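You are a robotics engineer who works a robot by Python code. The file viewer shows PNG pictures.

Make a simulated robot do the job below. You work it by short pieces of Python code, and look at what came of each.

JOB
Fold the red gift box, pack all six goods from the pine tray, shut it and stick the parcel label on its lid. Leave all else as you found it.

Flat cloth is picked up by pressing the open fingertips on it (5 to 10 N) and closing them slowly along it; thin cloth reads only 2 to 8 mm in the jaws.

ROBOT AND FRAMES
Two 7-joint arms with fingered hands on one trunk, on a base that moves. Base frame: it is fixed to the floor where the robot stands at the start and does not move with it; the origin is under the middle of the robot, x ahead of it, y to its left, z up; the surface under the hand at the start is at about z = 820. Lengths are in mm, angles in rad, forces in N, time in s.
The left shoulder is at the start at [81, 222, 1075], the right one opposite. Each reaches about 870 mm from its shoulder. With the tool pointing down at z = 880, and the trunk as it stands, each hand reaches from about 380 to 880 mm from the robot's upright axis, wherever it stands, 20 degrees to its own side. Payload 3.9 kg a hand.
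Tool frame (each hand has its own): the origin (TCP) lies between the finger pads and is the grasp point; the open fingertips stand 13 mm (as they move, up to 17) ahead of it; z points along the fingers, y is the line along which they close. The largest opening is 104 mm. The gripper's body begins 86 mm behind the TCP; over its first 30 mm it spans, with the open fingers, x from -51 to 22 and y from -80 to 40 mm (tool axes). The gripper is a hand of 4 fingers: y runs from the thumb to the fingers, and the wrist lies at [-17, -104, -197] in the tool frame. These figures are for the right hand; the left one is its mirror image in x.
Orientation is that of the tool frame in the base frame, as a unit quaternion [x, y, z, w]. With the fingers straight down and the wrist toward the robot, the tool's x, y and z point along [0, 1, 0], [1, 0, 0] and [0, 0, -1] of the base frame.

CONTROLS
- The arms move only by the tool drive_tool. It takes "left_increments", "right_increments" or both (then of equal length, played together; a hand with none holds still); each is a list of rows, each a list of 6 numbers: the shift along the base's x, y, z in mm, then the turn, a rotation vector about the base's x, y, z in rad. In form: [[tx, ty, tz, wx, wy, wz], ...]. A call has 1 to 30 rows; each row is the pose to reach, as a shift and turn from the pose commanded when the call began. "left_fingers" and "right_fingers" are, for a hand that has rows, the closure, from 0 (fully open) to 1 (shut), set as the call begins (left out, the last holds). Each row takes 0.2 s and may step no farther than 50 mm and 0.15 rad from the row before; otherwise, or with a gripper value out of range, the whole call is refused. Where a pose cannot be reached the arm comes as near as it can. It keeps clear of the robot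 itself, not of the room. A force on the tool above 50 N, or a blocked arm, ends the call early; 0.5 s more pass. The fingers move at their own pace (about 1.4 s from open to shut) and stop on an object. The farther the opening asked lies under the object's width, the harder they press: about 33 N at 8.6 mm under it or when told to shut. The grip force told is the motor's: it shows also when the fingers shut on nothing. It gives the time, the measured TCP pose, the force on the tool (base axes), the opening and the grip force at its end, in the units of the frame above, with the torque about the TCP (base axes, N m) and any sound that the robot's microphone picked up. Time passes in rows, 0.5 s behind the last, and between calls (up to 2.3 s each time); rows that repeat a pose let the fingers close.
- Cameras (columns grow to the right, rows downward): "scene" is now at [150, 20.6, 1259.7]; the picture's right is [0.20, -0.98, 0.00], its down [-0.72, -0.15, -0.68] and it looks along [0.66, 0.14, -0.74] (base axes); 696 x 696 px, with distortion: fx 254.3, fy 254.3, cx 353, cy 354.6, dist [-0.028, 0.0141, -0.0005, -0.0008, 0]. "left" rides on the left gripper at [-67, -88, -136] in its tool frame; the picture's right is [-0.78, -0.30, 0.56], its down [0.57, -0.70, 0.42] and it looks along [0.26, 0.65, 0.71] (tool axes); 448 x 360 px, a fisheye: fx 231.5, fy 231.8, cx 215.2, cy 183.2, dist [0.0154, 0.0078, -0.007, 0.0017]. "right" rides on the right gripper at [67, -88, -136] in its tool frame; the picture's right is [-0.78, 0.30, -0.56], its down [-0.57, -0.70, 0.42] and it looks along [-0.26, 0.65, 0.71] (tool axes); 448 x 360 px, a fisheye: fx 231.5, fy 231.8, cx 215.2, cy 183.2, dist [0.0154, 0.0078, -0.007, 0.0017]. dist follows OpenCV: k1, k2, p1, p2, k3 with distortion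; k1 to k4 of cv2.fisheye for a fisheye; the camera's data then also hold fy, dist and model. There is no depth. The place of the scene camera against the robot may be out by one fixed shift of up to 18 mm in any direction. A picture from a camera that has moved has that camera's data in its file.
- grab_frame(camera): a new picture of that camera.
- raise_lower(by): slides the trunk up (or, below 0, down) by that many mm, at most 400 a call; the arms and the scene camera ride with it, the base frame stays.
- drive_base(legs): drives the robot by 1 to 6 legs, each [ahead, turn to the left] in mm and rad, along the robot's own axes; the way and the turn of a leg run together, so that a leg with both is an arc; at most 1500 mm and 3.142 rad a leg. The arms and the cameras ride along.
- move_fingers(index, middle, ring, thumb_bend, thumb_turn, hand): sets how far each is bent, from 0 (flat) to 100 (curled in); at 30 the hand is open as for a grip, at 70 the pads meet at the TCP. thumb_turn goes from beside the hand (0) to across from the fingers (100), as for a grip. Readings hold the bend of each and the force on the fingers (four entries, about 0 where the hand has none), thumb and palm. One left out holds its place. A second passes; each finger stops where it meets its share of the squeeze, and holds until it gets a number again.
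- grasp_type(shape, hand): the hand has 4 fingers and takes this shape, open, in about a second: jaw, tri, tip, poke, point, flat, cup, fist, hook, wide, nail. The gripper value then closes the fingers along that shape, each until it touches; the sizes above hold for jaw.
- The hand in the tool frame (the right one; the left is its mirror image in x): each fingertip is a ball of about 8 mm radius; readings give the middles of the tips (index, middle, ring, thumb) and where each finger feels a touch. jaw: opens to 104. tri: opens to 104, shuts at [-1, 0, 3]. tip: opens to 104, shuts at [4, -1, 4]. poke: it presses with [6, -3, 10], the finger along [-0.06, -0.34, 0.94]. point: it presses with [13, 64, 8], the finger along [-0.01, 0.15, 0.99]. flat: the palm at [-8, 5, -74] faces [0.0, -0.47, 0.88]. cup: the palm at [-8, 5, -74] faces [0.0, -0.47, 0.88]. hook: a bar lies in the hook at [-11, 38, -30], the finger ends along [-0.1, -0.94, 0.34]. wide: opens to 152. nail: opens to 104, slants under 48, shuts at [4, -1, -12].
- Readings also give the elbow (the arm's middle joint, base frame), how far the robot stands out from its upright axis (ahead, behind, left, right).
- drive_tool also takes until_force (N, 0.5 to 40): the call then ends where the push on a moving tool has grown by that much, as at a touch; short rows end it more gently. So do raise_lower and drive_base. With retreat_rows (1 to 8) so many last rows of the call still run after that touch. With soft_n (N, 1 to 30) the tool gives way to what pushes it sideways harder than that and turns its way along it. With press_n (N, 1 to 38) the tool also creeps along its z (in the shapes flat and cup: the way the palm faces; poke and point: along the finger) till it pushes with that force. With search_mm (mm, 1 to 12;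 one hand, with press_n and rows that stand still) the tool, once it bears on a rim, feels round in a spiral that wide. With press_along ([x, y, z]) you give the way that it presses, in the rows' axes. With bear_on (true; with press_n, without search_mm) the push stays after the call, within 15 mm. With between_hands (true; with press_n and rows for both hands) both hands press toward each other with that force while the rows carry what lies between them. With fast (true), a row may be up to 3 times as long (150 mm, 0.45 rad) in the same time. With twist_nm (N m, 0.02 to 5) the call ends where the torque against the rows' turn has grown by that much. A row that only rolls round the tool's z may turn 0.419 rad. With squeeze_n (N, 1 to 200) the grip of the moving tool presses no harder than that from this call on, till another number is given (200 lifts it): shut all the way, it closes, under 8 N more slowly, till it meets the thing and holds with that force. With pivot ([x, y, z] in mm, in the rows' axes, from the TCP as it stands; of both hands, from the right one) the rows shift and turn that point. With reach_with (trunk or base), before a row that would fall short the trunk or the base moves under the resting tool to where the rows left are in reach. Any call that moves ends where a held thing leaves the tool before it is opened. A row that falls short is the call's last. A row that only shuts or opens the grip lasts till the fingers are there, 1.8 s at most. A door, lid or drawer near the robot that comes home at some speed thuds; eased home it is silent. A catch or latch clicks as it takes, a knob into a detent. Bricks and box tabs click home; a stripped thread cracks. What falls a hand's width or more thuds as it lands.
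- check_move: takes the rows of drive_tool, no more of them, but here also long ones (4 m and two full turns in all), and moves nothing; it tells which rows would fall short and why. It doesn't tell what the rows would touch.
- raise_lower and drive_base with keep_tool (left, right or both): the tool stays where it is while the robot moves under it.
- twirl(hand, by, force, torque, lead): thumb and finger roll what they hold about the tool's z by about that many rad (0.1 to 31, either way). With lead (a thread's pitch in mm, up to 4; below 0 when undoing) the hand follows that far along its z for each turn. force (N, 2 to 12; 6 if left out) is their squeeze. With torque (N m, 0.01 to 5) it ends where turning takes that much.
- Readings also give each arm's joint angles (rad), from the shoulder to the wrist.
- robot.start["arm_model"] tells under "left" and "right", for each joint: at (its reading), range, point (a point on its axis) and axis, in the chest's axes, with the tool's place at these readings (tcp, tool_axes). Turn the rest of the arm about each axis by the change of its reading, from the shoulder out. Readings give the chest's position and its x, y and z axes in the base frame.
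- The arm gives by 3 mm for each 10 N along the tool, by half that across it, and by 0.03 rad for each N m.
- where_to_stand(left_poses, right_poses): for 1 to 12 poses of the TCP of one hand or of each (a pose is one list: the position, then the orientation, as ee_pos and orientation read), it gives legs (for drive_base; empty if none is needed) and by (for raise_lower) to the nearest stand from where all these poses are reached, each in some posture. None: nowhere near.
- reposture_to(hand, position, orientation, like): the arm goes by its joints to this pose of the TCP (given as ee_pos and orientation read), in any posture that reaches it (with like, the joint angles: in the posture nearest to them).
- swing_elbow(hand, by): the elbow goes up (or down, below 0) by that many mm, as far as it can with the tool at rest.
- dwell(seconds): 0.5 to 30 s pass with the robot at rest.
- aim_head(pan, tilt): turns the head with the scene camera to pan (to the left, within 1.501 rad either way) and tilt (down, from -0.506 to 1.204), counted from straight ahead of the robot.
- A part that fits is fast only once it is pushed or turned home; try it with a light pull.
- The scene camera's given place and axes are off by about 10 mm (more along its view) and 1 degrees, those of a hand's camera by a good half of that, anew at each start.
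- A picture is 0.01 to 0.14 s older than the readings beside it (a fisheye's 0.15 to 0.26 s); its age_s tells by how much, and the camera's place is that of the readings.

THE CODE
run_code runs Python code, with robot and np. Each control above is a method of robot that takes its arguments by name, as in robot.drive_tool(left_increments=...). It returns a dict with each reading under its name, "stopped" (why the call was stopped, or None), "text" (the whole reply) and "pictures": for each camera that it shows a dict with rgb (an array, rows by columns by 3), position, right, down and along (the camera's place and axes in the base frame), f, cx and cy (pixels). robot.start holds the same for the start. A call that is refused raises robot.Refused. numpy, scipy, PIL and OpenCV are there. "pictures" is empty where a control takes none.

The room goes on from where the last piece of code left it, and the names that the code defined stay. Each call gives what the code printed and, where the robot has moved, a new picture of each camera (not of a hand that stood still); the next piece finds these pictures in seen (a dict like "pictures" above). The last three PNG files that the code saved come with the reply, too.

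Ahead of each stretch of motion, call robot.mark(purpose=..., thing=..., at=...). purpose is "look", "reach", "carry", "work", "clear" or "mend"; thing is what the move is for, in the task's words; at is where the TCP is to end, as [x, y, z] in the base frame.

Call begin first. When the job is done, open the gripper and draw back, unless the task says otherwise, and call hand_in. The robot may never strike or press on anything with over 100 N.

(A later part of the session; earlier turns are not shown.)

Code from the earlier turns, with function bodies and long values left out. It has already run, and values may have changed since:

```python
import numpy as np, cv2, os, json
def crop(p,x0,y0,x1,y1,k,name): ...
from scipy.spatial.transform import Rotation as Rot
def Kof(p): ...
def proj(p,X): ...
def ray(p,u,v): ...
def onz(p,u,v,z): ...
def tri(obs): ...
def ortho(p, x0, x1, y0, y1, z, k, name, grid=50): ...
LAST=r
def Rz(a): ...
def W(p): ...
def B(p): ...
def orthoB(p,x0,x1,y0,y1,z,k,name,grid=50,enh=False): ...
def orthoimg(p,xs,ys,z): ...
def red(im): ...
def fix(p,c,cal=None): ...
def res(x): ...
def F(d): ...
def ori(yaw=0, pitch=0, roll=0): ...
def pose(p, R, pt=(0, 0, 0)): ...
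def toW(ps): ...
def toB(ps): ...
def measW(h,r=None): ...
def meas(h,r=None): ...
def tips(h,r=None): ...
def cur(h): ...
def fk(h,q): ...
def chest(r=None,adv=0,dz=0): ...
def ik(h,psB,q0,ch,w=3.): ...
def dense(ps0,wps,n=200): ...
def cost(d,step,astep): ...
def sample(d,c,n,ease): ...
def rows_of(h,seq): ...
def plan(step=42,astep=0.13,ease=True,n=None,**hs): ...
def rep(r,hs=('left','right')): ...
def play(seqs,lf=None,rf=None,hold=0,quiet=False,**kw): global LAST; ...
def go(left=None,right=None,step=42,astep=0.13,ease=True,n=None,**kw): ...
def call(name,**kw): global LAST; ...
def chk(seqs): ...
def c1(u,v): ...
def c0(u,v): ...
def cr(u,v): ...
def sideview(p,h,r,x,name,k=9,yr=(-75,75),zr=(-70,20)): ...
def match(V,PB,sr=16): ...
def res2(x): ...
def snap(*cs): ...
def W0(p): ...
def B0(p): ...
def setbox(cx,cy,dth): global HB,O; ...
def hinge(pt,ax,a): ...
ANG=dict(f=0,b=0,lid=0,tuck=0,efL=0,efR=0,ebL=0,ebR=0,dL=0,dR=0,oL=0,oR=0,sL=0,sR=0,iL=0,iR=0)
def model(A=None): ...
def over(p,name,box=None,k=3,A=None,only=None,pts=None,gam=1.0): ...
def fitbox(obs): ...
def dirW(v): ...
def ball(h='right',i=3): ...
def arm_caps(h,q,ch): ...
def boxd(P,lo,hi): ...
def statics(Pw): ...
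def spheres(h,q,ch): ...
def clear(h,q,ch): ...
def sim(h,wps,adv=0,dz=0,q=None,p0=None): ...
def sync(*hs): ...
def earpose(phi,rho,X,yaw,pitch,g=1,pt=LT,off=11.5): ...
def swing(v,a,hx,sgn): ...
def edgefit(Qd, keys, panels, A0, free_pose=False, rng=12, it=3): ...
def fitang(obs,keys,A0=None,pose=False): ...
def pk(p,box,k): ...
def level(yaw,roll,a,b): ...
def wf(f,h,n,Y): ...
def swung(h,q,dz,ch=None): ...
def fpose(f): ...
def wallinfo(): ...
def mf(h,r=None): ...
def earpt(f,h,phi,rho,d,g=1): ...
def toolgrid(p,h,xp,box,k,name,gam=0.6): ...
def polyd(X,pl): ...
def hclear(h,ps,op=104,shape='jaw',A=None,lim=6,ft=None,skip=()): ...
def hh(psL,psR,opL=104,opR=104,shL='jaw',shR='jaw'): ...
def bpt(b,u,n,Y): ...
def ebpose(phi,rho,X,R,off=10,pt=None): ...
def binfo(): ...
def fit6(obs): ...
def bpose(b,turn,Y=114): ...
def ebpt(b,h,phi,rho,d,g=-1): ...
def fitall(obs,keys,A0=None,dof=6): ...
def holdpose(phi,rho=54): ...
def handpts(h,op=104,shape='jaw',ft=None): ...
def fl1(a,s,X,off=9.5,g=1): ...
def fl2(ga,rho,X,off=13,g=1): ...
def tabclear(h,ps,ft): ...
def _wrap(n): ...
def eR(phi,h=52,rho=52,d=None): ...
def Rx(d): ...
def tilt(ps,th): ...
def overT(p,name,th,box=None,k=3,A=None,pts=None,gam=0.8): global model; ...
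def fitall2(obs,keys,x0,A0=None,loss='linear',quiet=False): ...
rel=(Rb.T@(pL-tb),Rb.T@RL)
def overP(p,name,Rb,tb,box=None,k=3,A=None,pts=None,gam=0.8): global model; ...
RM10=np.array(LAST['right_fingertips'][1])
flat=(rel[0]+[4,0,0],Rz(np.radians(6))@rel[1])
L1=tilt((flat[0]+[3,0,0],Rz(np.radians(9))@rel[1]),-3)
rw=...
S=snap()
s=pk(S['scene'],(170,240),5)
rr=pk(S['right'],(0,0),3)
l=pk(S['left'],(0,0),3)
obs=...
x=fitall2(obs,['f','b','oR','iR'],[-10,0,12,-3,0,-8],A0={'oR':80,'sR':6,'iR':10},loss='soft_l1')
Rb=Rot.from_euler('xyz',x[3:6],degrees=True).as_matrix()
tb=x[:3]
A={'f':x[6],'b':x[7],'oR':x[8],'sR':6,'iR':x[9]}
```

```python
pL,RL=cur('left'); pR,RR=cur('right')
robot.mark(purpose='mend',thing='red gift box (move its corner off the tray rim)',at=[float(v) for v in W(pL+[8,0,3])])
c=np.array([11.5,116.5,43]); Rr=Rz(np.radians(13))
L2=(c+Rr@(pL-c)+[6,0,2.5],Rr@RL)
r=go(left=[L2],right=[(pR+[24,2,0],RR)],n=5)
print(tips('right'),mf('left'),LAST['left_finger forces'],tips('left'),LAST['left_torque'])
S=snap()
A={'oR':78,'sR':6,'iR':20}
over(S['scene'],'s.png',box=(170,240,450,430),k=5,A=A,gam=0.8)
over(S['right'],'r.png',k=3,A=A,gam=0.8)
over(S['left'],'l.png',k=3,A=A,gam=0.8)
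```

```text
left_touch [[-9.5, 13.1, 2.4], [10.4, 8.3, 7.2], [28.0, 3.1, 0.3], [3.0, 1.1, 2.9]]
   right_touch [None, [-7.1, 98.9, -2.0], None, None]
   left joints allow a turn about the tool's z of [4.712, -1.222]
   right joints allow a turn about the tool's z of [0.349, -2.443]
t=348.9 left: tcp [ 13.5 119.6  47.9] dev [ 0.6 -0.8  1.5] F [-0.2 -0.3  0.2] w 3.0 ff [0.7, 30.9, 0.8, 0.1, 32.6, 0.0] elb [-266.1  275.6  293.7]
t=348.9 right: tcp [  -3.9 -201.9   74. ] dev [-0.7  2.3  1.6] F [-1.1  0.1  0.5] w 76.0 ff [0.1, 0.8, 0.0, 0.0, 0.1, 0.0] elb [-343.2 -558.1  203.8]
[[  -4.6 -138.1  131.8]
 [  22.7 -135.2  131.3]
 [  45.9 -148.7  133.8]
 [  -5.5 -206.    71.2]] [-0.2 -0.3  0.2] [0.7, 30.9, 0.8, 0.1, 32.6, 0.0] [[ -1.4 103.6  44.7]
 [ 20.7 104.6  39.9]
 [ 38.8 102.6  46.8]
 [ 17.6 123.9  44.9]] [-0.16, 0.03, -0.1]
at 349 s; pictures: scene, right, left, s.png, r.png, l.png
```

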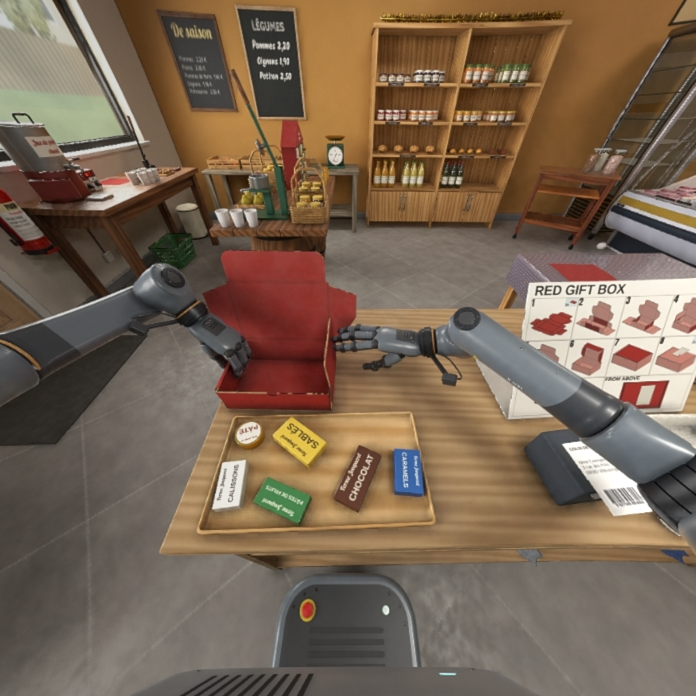

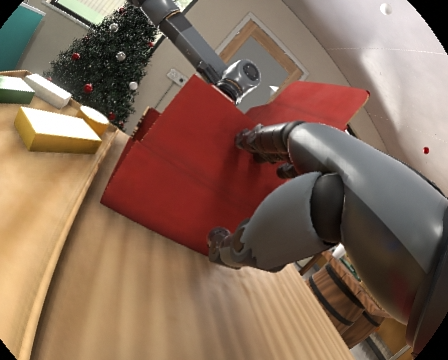

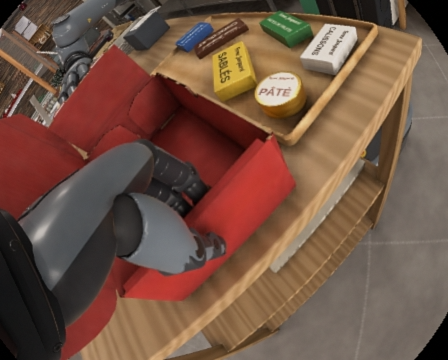

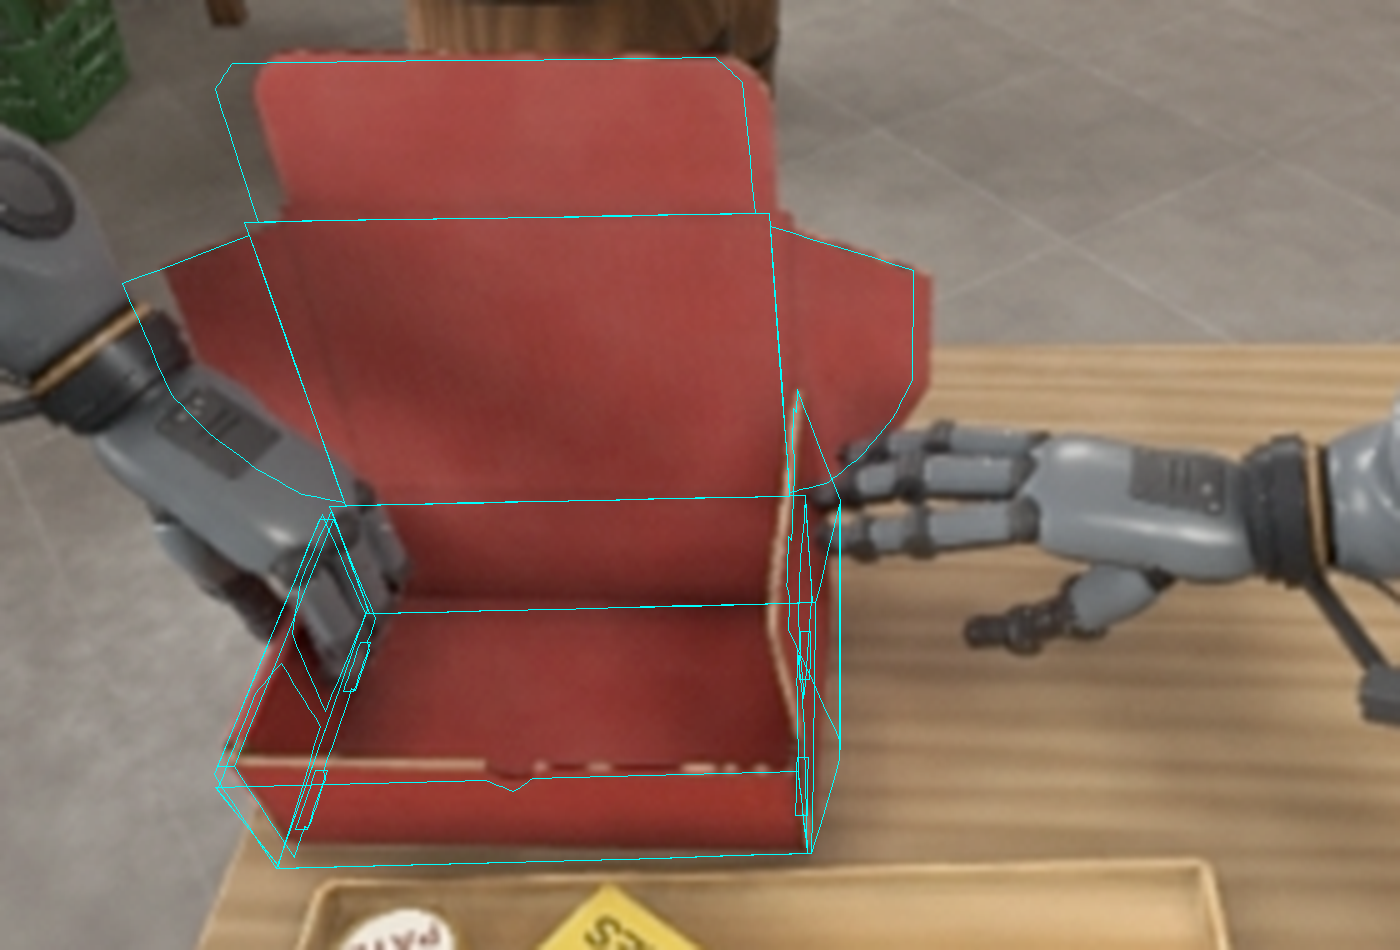

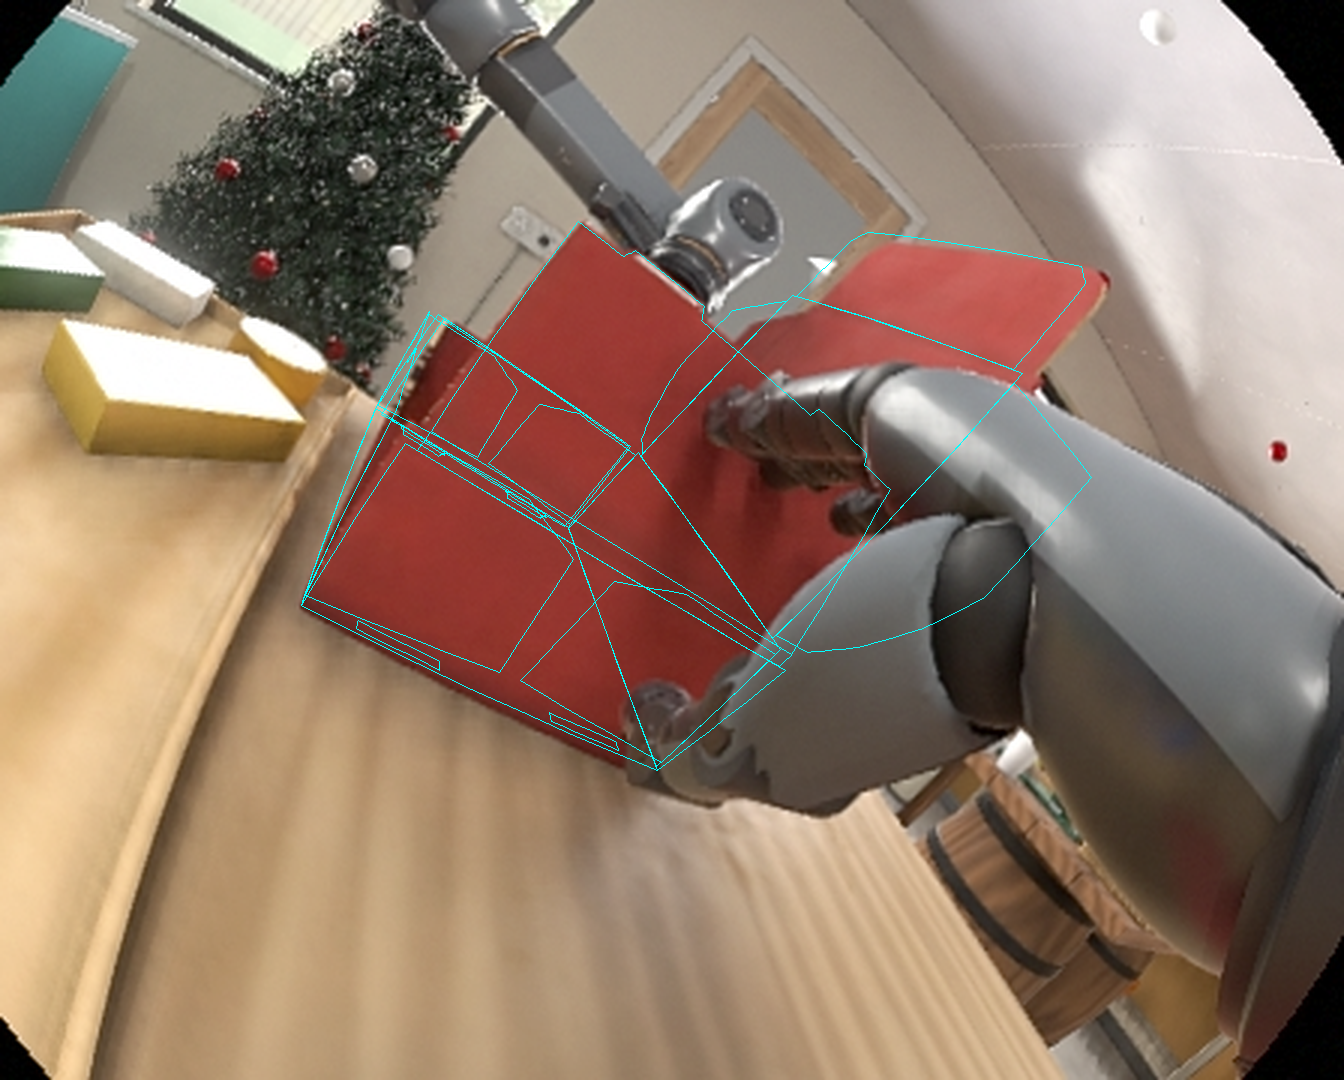

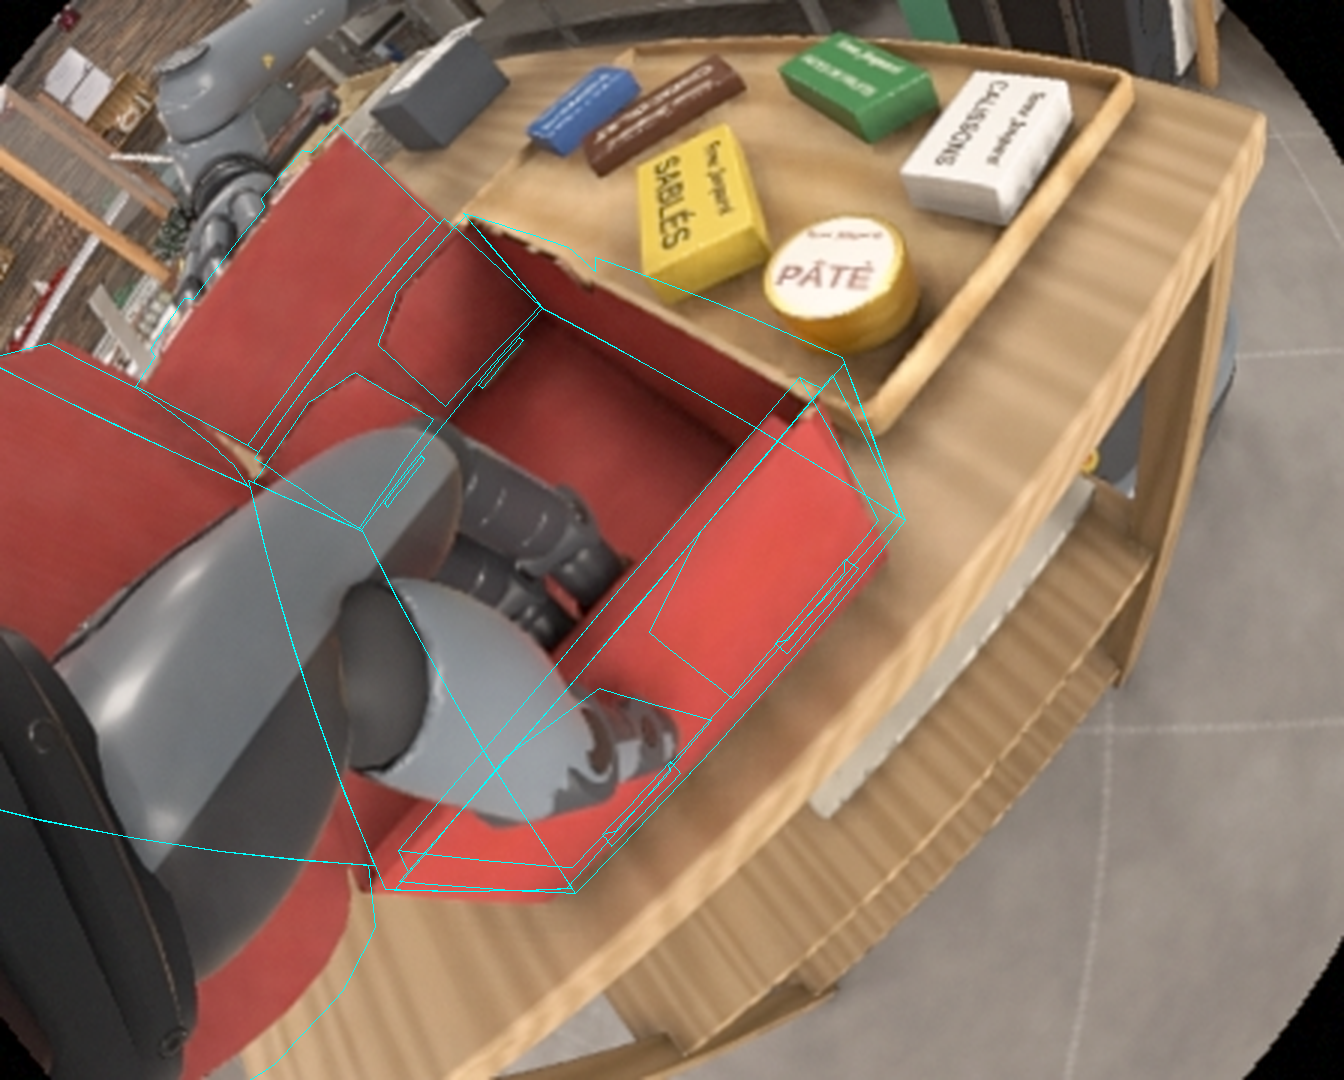

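```python
s=pk(S['scene'],(170,240),5); rr=pk(S['right'],(0,0),3); l=pk(S['left'],(0,0),3)
obs=[s(300,845)+([-81,124,0],),s(806,851)+([-81,-123,0],),s(228,762)+('f',5),s(798,392)+('iR',2),s(772,622)+('iR',11),s(932,276)+('dR',5),s(162,268)+('dL',5),s(402,598)+([78,114,3],),
 rr(583,223)+('iR',11),rr(300,606)+([-81,-124,0],),rr(398,420)+('f',1),
 l(887,558)+([-81,124,0],),l(548,902)+([81,124,0],),l(463,222)+('f',1),l(812,405)+('f',5),l(342,133)+('iR',11)]
x=fitall2(obs,['f','b','oR','iR'],[5,0,0,0,0,-3],A0={'oR':80,'sR':6,'iR':10},loss='soft_l1')
Rb=Rot.from_euler('xyz',x[3:6],degrees=True).as_matrix(); tb=x[:3]
print(tb+model()['base']@Rb.T)
x3=fitall(obs,['f','b','oR','iR'],A0={'oR':80,'sR':6,'iR':18},dof=3)
```

```text
pose [ 7.3 -3.6 -1.8 -0.1  0.6 -2.9] {'f': 85.2, 'b': 85.1, 'oR': 81.7, 'iR': 17.5} 
res [[-3.2, 0.8], [0.9, 1.1], [-0.3, -0.1], [0.2, -0.5], [-0.3, 0.5], [-0.2, -0.3], [-0.4, -0.1], [0.1, 0.5], [-0.3, 1.6], [-0.5, 1.9], [0.1, -0.4], [-0.2, 0.1], [-0.1, 0.6], [-0.1, -1.7], [-0.6, 0.2], [-2.1, -1.0]] 2 12
[[ -78.9 -122.4    1.2]
 [  80.9 -130.5   -0.5]
 [  93.4  115.1   -0.8]
 [ -66.4  123.3    0.8]]
pose [ 7.3 -3.3 -2.9] {'f': 85.8, 'b': 85.5, 'oR': 80.5, 'iR': 19.7} 
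res [[-3.5, 0.6], [0.8, 0.9], [-0.7, -0.3], [0.2, -0.8], [-0.2, 0.9], [-0.2, -0.5], [-1.7, -0.4], [-0.4, -0.1], [-1.2, 0.6], [-0.0, 1.2], [0.5, -1.1], [-0.2, -0.3], [-1.6, 0.9], [-0.5, -2.0], [-0.7, -0.5], [-1.5, -2.0]]
at 349 s; pictures: none, as the robot has not moved
```

```python
setbox(7.3,-3.3,-2.9); ANG.update(f=85.7,b=85.3)
print(LAST['right_fingertips'],LAST['right_bend'],tips('right'),tips('left'))
RTH=np.array(LAST['right_fingertips'][3]); RM10=np.array([-11.5,92,-7.7]); FT=[(15,85,-13),tuple(RM10),(-36.8,85.7,-13.2),tuple(RTH)]
wl=pose([-6,-133,31],ori(87,34,0),RTH)
roll=[pose(fl2(g_,r_,x_,12,-1),ori(y_,p_,0),RM10) for g_,r_,x_,y_,p_ in [(112,55,12,82,35),(130,56,8,84,35),(150,58,6,86,35),(165,60,5,87,34)]]+[wl]
for w,g_ in zip(roll,(112,130,150,165,176)):
    print((w[0]+np.array(FT)@w[1].T).round().tolist(),hclear('right',w,A={'oR':90,'sR':(g_-90)/2,'iR':(g_-90)/2},ft=FT,lim=6))
down=pose([-6,-133,40],ori(88,0,0),RTH)
sim('right',roll+[down,(down[0]+[0,0,60],down[1]),pose([5,-120,86],ori(88,20,0),(-11,12,4.5))])
```

```text
box now [-72.7 192.2   0. ] 2.0964961117006538
[[14.8, 84.0, -11.9], [-11.2, 90.9, -6.5], [-36.8, 85.7, -13.2], [0.7, -5.2, -0.2]] [9.0, 10.0, 10.0, 74.0, 100.0] [[  -5.1 -135.2  131.8]
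 [  22.  -131.   131.3]
 [  45.9 -143.3  133.8]
 [  -2.6 -203.1   71.2]] [[-14.1 106.3  44.7]
 [  7.9 108.4  39.9]
 [ 26.1 107.3  46.8]
 [  3.8 127.6  44.9]]
[[-15.0, -115.0, 132.0], [12.0, -110.0, 131.0], [36.0, -122.0, 132.0], [-11.0, -183.0, 70.0]] {'idxT-iR': 1, 'midT-iR': 3}
[[-19.0, -99.0, 127.0], [8.0, -93.0, 127.0], [32.0, -104.0, 128.0], [-12.0, -166.0, 65.0]] {'idxT-iR': 0, 'midT-iR': 3}
[[-21.0, -82.0, 116.0], [6.0, -75.0, 115.0], [31.0, -85.0, 116.0], [-11.0, -150.0, 53.0]] {'idx3-iR': 5, 'idxT-iR': -2, 'midT-iR': 3, 'ringT-iR': 4}
[[-22.0, -72.0, 104.0], [5.0, -65.0, 103.0], [30.0, -74.0, 104.0], [-11.0, -140.0, 43.0]] {'idx3-iR': 3, 'idxT-iR': -3, 'midT-iR': 3, 'ringT-iR': 1}
[[-17.0, -65.0, 92.0], [10.0, -57.0, 92.0], [35.0, -67.0, 93.0], [-6.0, -133.0, 31.0]] {'thT-efR': 4, 'thT-oR': -1, 'idx2-iR': 6, 'idx3-iR': 0, 'idxT-iR': -5, 'midT-iR': 1, 'ring3-iR': 4, 'ringT-iR': -1}
right [  -9.3 -178.7   72.4] err 0.0/0.0 q [0.62, 0.84, -0.67, 1.73, 2.03, -0.8, -1.07] elb0 [-366.2 -387.7  202.1] {}
right [ -10.9 -162.1   67.5] err 0.0/0.0 q [0.64, 0.79, -0.69, 1.69, 2.02, -0.82, -1.09] elb0 [-358.1 -375.8  198.2] {}
right [ -10.4 -145.2   56.3] err 0.0/0.0 q [0.67, 0.73, -0.71, 1.63, 2.02, -0.84, -1.12] elb0 [-349.7 -360.1  192.4] {'printer': (57, 'upper')}
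right [ -10.3 -135.9   45.3] err 0.0/0.0 q [0.68, 0.7, -0.74, 1.6, 2.0, -0.85, -1.13] elb0 [-344.3 -350.6  190.4] {'printer': (55, 'upper'), 'goods': (53, 'cam')}
right [  -5.1 -128.6   33.7] err 0.0/0.0 q [0.69, 0.66, -0.75, 1.54, 2.0, -0.85, -1.16] elb0 [-340.6 -339.9  186.1] {'printer': (51, 'upper'), 'goods': (45, 'cam')}
right [  -5.1 -127.8   39.8] err 0.0/0.0 q [1.05, 0.67, -1.08, 1.61, 1.54, -1.01, -0.54] elb0 [-282.  -310.1  260.3] {}
right [  -5.1 -127.8   99.8] err 0.0/0.0 q [1.12, 0.71, -1.02, 1.67, 1.6, -1.09, -0.48] elb0 [-275.9 -315.8  285.2] {}
right [  -6.4 -132.4   86.1] err 0.0/0.0 q [0.87, 0.75, -0.84, 1.7, 1.78, -0.91, -0.77] elb0 [-312.9 -348.6  235. ] {}
at 349 s; pictures: none, as the robot has not moved
```

```python
robot.mark(purpose='work',thing='right side flap of the red gift box (roll its inner wall over the ears)',at=[float(v) for v in W(wl[0])])
pL,RL=cur('left')
r=go(right=roll,left=[(pL+[0,0,-2.5],RL)],step=14,squeeze_n=200)
print(tips('right'),mf('left'),LAST['left_finger forces'],LAST['right_finger forces'])
S=snap()
A={'oR':90,'sR':45,'iR':43}
over(S['scene'],'s.png',box=(200,300,420,430),k=6,A=A,gam=0.8)
over(S['right'],'r.png',k=3,A=A,gam=0.8)
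over(S['left'],'l.png',box=(20,20,320,320),k=4,A=A,gam=0.8)
```

```text
left_touch [[-10.0, 13.2, 3.1], [9.9, 7.1, 6.9], None, [1.5, -0.7, 3.3]]
   right_touch [None, [-11.3, 90.1, -1.5], None, None]
   left joints allow a turn about the tool's z of [4.712, -1.222]
   right joints allow a turn about the tool's z of [0.349, -2.269]
t=351.0 left: tcp [ -0.  123.2  45. ] dev [ 0.7 -0.6  1.1] F [0.2 1.6 4.4] w 2.4 ff [1.3, 27.9, 0.0, 0.1, 31.4, 0.0] elb [-290.8  265.6  289.9]
t=351.0 right: tcp [  -4.6 -126.6   35.5] dev [0.5 2.  1.8] F [ 0.3 -1.4  1.6] w 86.4 ff [0.1, 1.6, 0.1, 0.1, 0.0, 0.0] elb [-287.3 -520.9  188.3]
[[ -17.2  -61.3   97.7]
 [   9.8  -53.7   93.6]
 [  35.1  -64.9   94.6]
 [  -5.  -135.5   28.9]] [0.2 1.6 4.4] [1.3, 27.9, 0.0, 0.1, 31.4, 0.0] [0.1, 1.6, 0.1, 0.1, 0.0, 0.0]
at 351 s; pictures: scene, right, s.png, r.png, l.png
```

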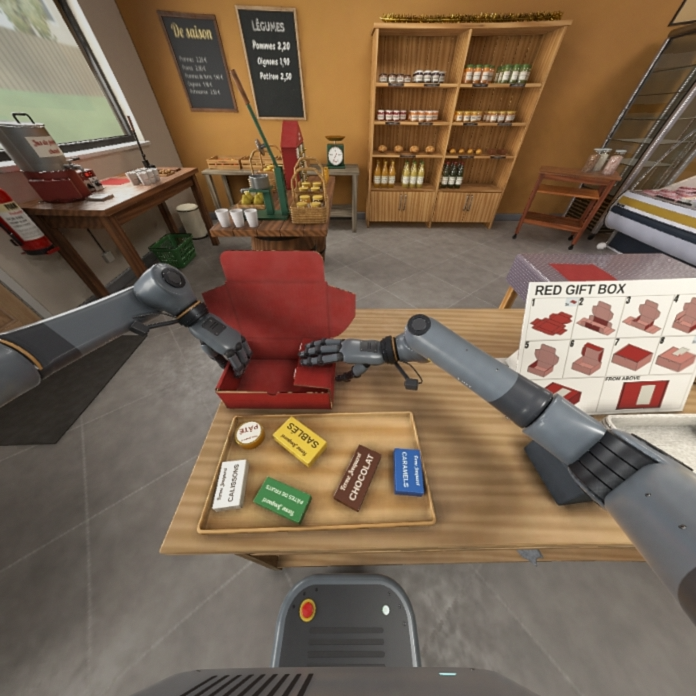

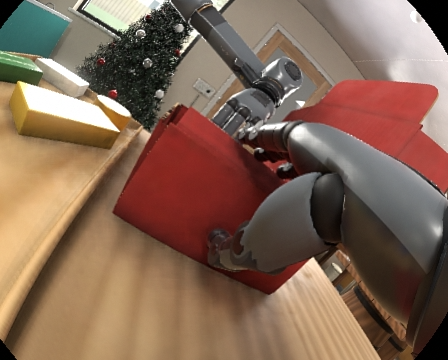

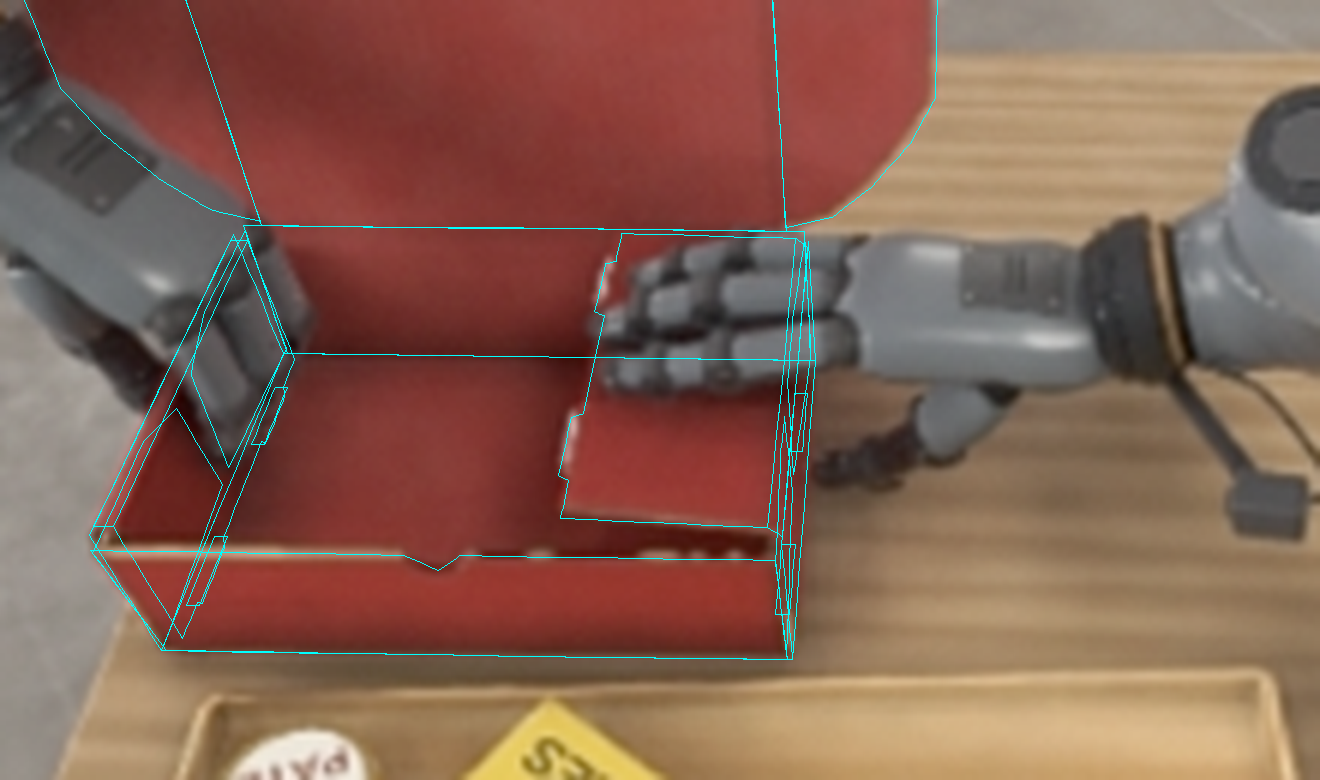

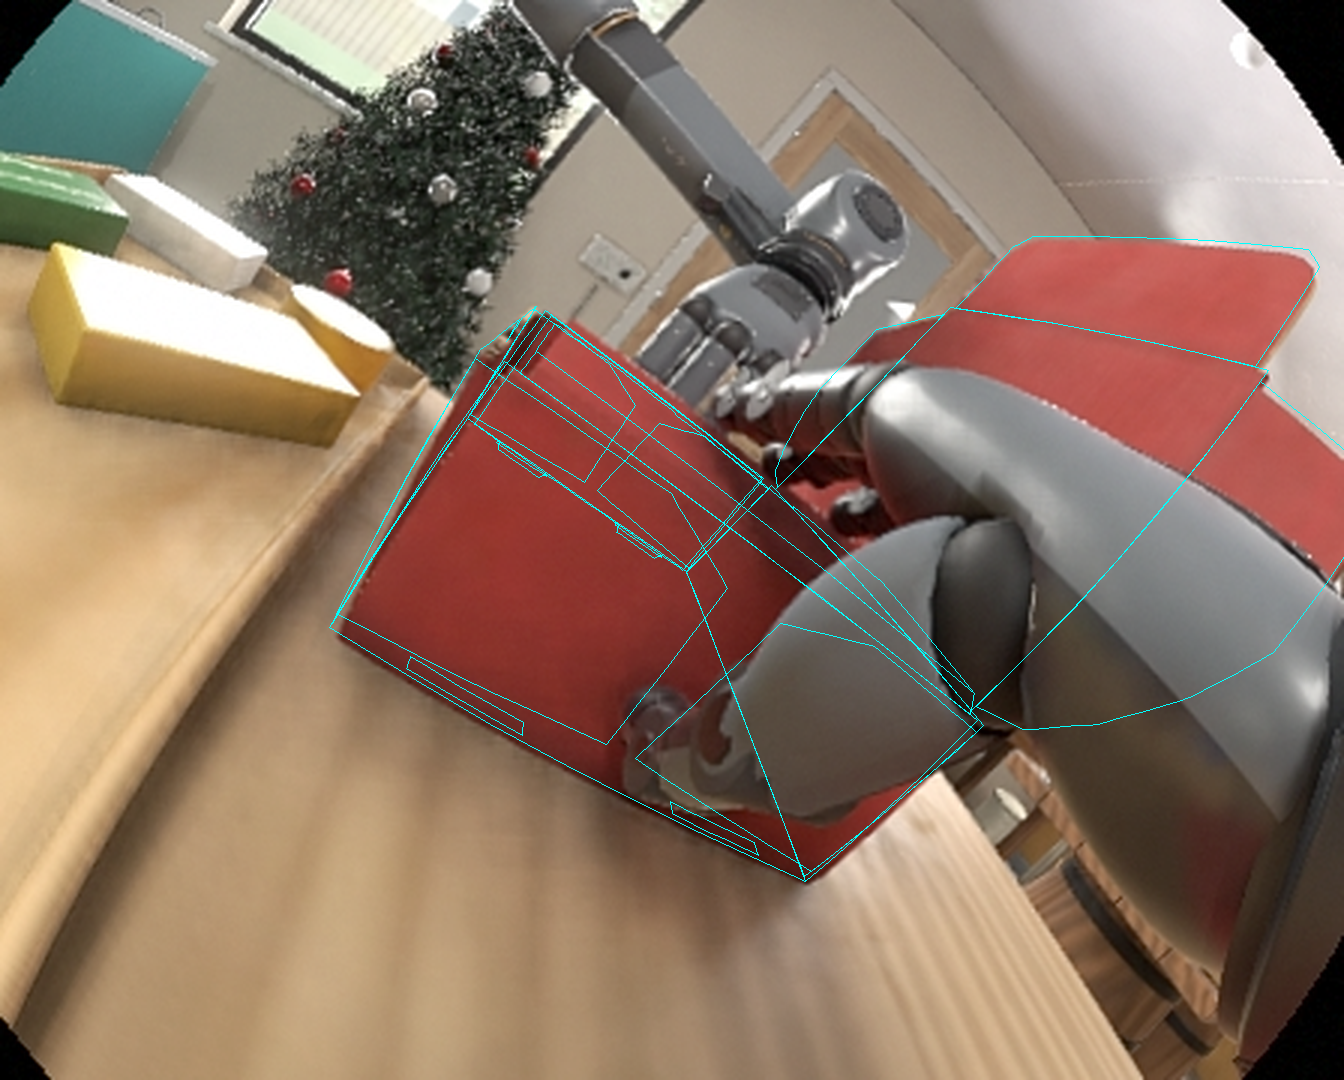

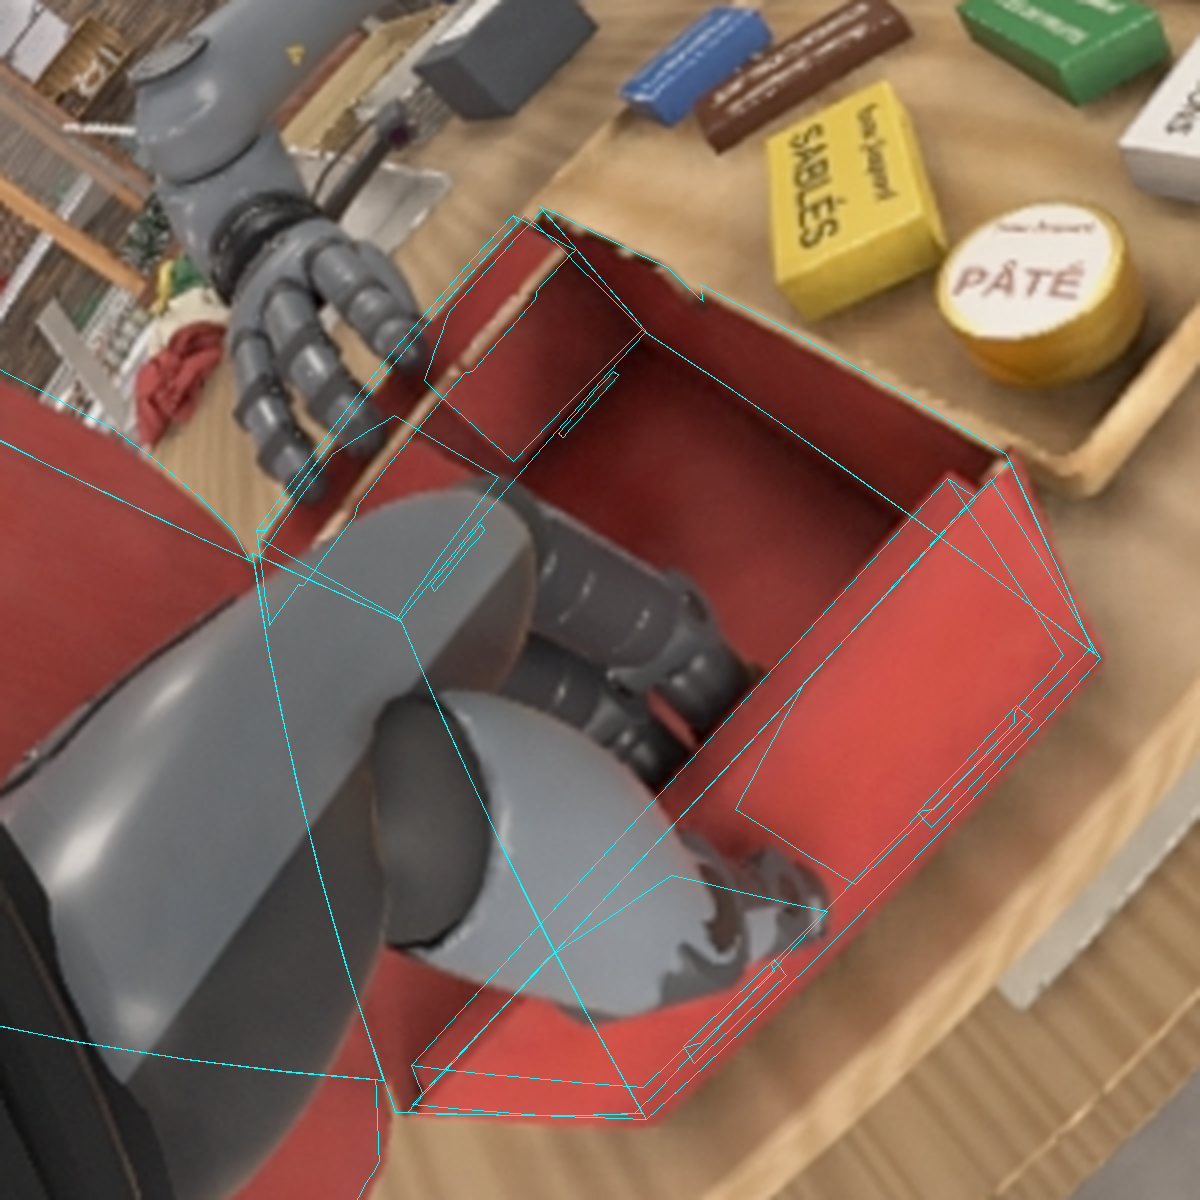

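```python
robot.mark(purpose='work',thing='right inner wall of the red gift box (fold it down)',at=[float(v) for v in W(down[0])])
r=call('move_fingers',index=46,middle=46,ring=46,hand='right'); rep(r,('right',))
print(LAST['right_bend'],tips('right'),LAST['right_fingertips'])
S=snap()
A={'oR':90,'sR':75,'iR':75}
over(S['scene'],'s.png',box=(200,300,420,430),k=6,A=A,gam=0.8)
over(S['left'],'l.png',box=(20,20,320,320),k=4,A=A,gam=0.8)
```

```text
left_mean force [0.4, 2.29, 3.36]
   left_touch [[-10.4, 12.9, 2.7], [10.2, 6.2, 6.0], None, [1.8, -1.1, 3.1]]
   right_mean force [-1.22, -2.63, 1.62]
   right_touch [[10.7, 40.0, 7.4], None, [-33.9, 40.3, 5.0], [1.4, -0.2, 3.8]]
t=352.4 right: tcp [  -4.8 -126.6   34.4] dev [0.3 2.  0.7] F [-0.6 -3.   1.9] w 37.3 ff [1.9, 0.0, 2.2, 0.1, 6.6, 0.1] elb [-286.9 -522.9  186.3]
[41.0, 19.0, 40.0, 68.0, 100.0] [[ -13.5  -86.2   55.3]
 [   9.5  -62.    75.9]
 [  29.6  -87.4   56.1]
 [  -6.6 -132.6   29.9]] [[10.7, 44.8, 4.9], [-11.1, 77.3, 2.0], [-32.4, 46.0, 4.9], [1.5, -7.5, 0.4]]
at 352 s; pictures: scene, right, s.png, l.png
```

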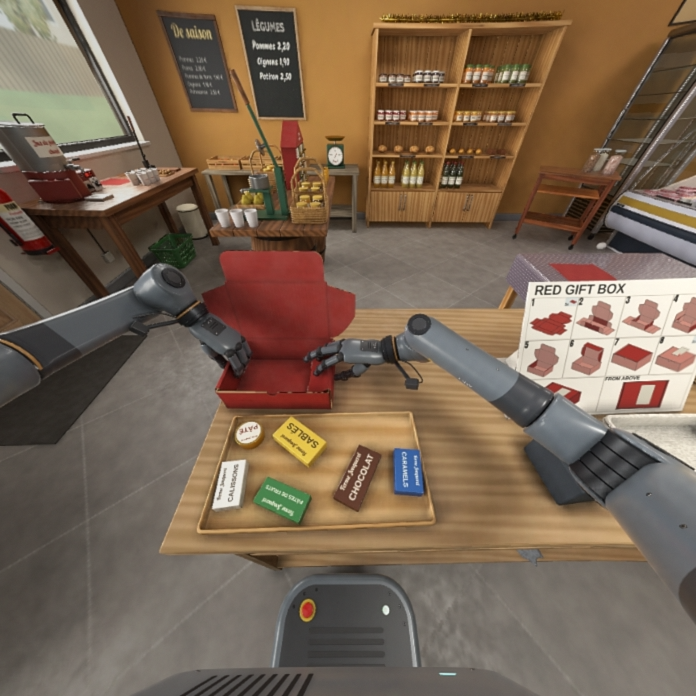

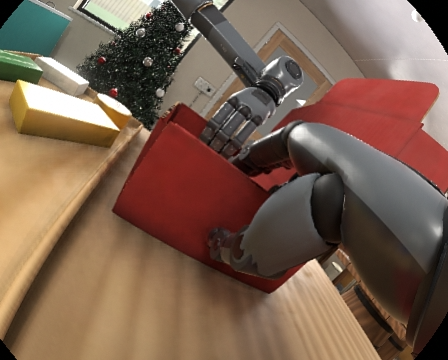

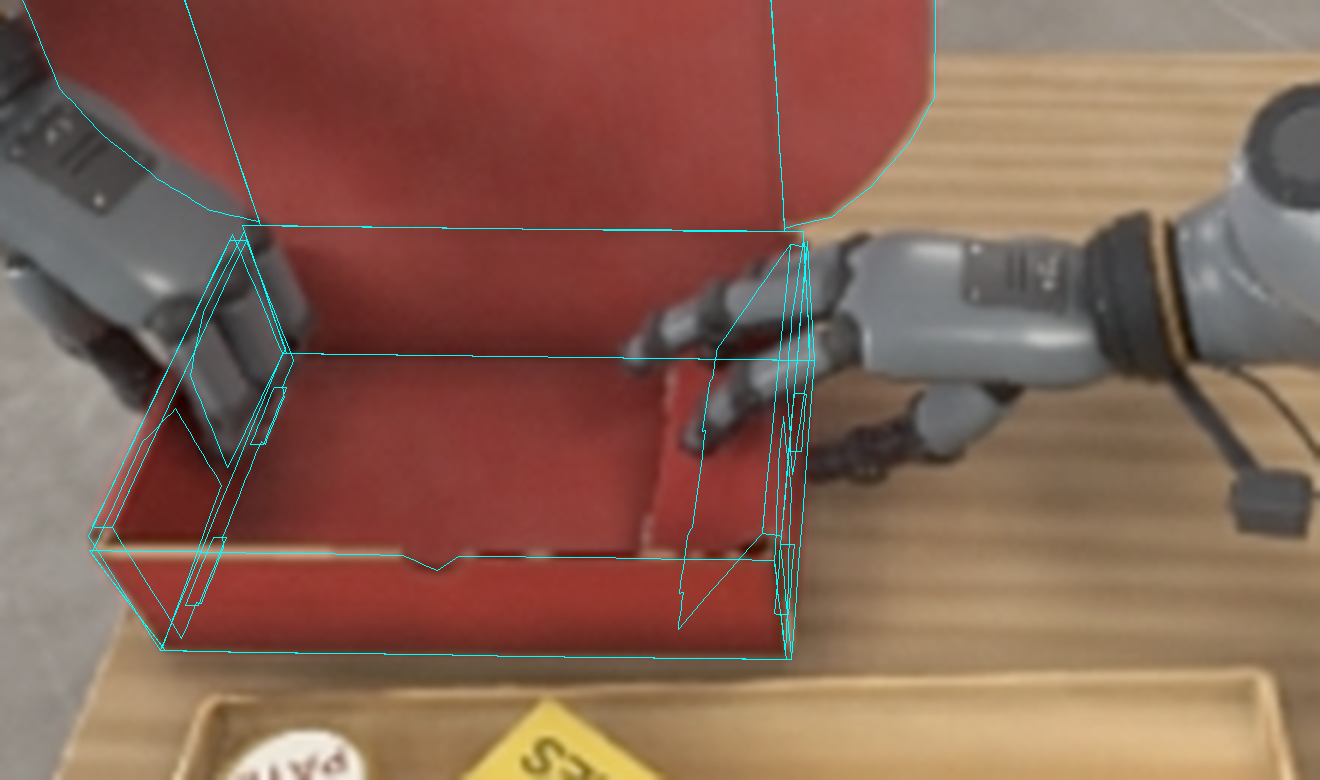

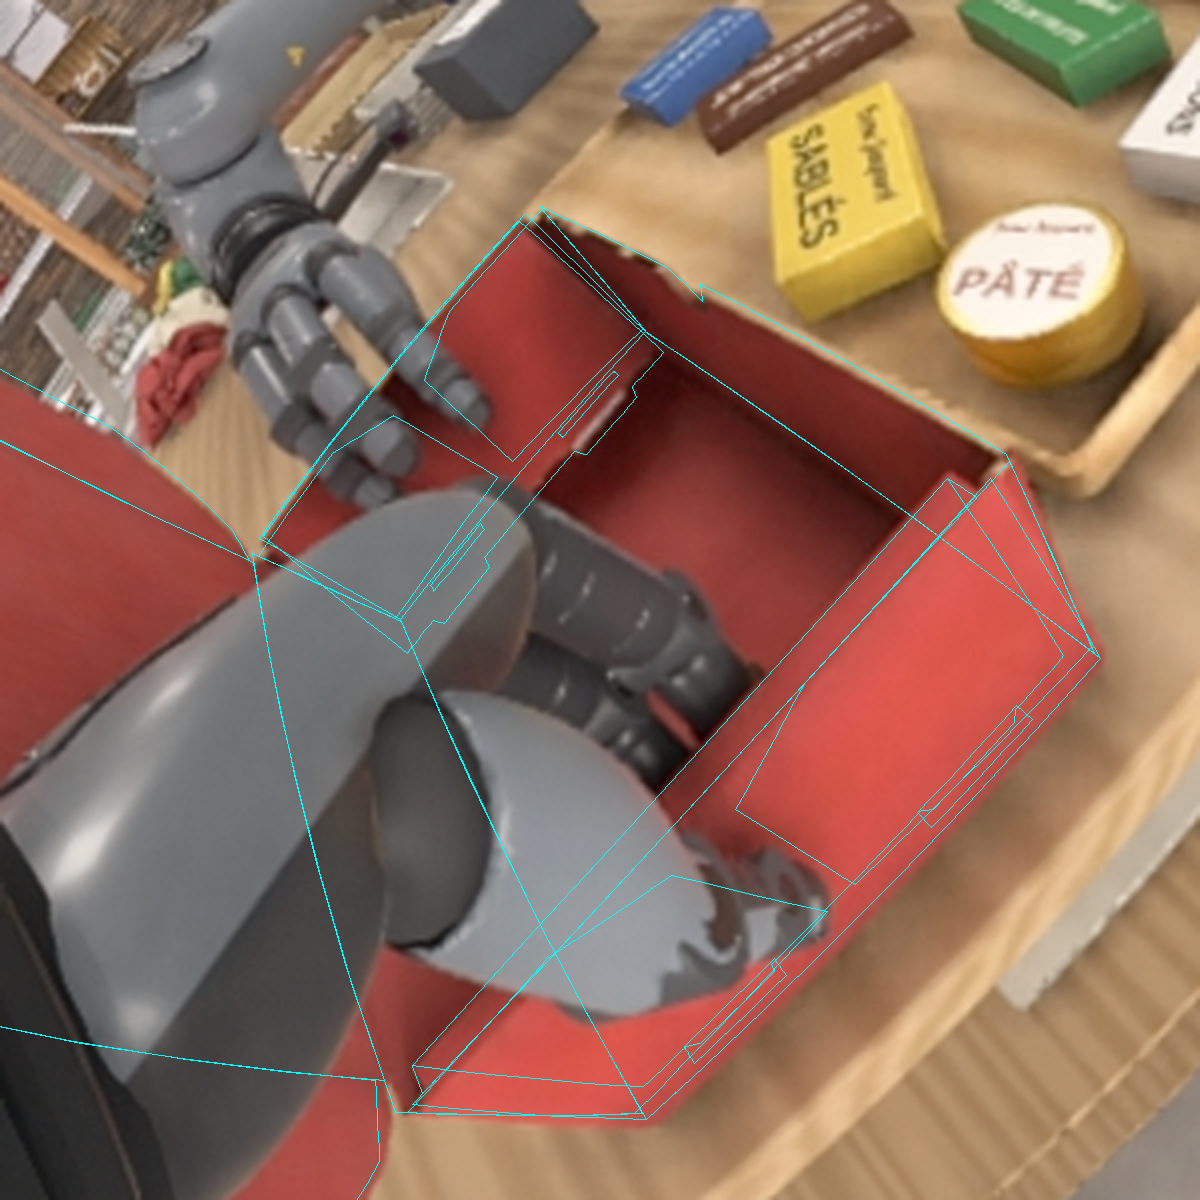

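```python
RTH=np.array([0.5,-7.5,1.5])
down=pose([-4,-134.5,40],ori(89,0,0),RTH)
mid=pose([-5,-134.5,35],ori(88,17,0),RTH)
r=go(right=[mid,down],astep=0.1)
print(LAST['right_bend'],tips('right'),mf('left'))
```

```text
left_touch [[-11.2, 13.2, 3.6], [10.7, 6.9, 7.1], None, [0.7, -1.1, 2.7]]
   right_touch [[10.1, 36.1, 9.2], None, [-32.8, 35.4, 4.0], [2.3, 1.2, -0.2]]
   right joints allow a turn about the tool's z of [3.316, -1.222]
t=354.5 right: tcp [  -2.4 -125.9   41.6] dev [1.  1.2 0.1] F [ 0.1 -3.7 -1.2] w 33.6 ff [2.0, 0.0, 0.6, 0.0, 5.6, 0.0] elb [-223.6 -491.3  268.8]
[43.0, 19.0, 45.0, 66.0, 100.0] [[ -12.9  -83.5   36. ]
 [  10.2  -48.8   39.6]
 [  31.1  -85.5   40.1]
 [  -4.  -131.9   41.8]] [0.4 3.2 4. ]
at 355 s; pictures: scene, right
```

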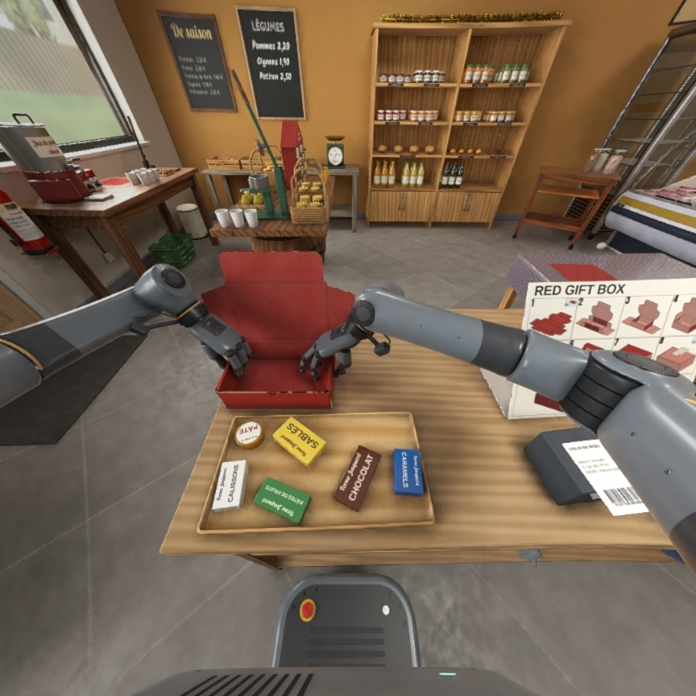

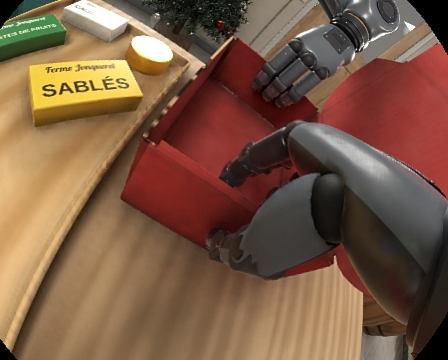

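```python
robot.mark(purpose='work',thing='right inner wall of the red gift box (press it out against the ears)',at=[float(v) for v in W(down[0])])
r=call('move_fingers',index=76,middle=70,ring=76,thumb_bend=74,hand='right'); rep(r,('right',))
print(LAST['right_bend'],tips('right'))
r=call('dwell',seconds=1.0); rep(r,('right','left'))
print(LAST['right_bend'],tips('right'))
S=snap()
A={'oR':90,'sR':80,'iR':100}
over(S['scene'],'s.png',box=(200,300,420,430),k=6,A=A,gam=0.8)
over(S['left'],'l.png',box=(60,40,260,200),k=6,A=A,gam=0.7,only=['slot*','base'])
```

```text
left_mean force [0.75, 1.14, 3.75]
   left_touch [[-9.1, 12.6, 2.9], [10.1, 7.1, 7.2], None, [0.9, -1.5, 2.6]]
   right_mean force [-0.6, -1.61, 1.52]
   right_touch [None, [-10.7, 19.6, 9.8], [-31.5, 17.5, 0.2], [1.3, -1.5, 3.1]]
t=355.9 right: tcp [  -2.4 -123.3   42.6] dev [1.  3.7 1.1] F [0.3 0.4 1.9] w 22.7 ff [0.1, 2.8, 7.5, 0.1, 10.7, 0.0] elb [-221.2 -490.7  269.8]
[54.0, 54.0, 61.0, 73.0, 100.0] [[ -10.9  -94.6   38.3]
 [   8.5  -98.2   34.7]
 [  28.6 -101.9   44.5]
 [  -2.3 -131.1   39.2]]
   left_mean force [0.56, -0.04, 3.51]
   left_touch [[-10.4, 13.4, 2.6], [10.1, 6.9, 7.0], None, [1.1, -1.5, 3.2]]
   right_mean force [0.81, 1.84, 1.97]
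   right_touch [None, [-11.0, 16.4, 9.0], [-31.4, 13.8, -0.7], [0.3, -1.7, 3.2]]
t=356.9 right: tcp [  -2.6 -123.1   42.7] dev [0.8 3.9 1.2] F [0.  1.8 3.3] w 23.1 ff [0.1, 6.2, 6.5, 0.0, 11.6, 0.0] elb [-219.2 -488.2  270.9]
t=356.9 left: tcp [  0.2 122.7  45. ] dev [ 1.  -1.   1.1] F [0.1 0.  4.1] w 2.2 ff [1.1, 27.4, 0.0, 0.0, 28.7, 0.1] elb [-289.9  268.3  290.1]
[54.0, 57.0, 63.0, 73.0, 100.0] [[ -11.1  -94.3   38.5]
 [   9.1 -100.5   35.7]
 [  28.3 -104.3   44.1]
 [  -2.4 -130.9   39.3]]
at 357 s; pictures: scene, right, s.png, l.png
```

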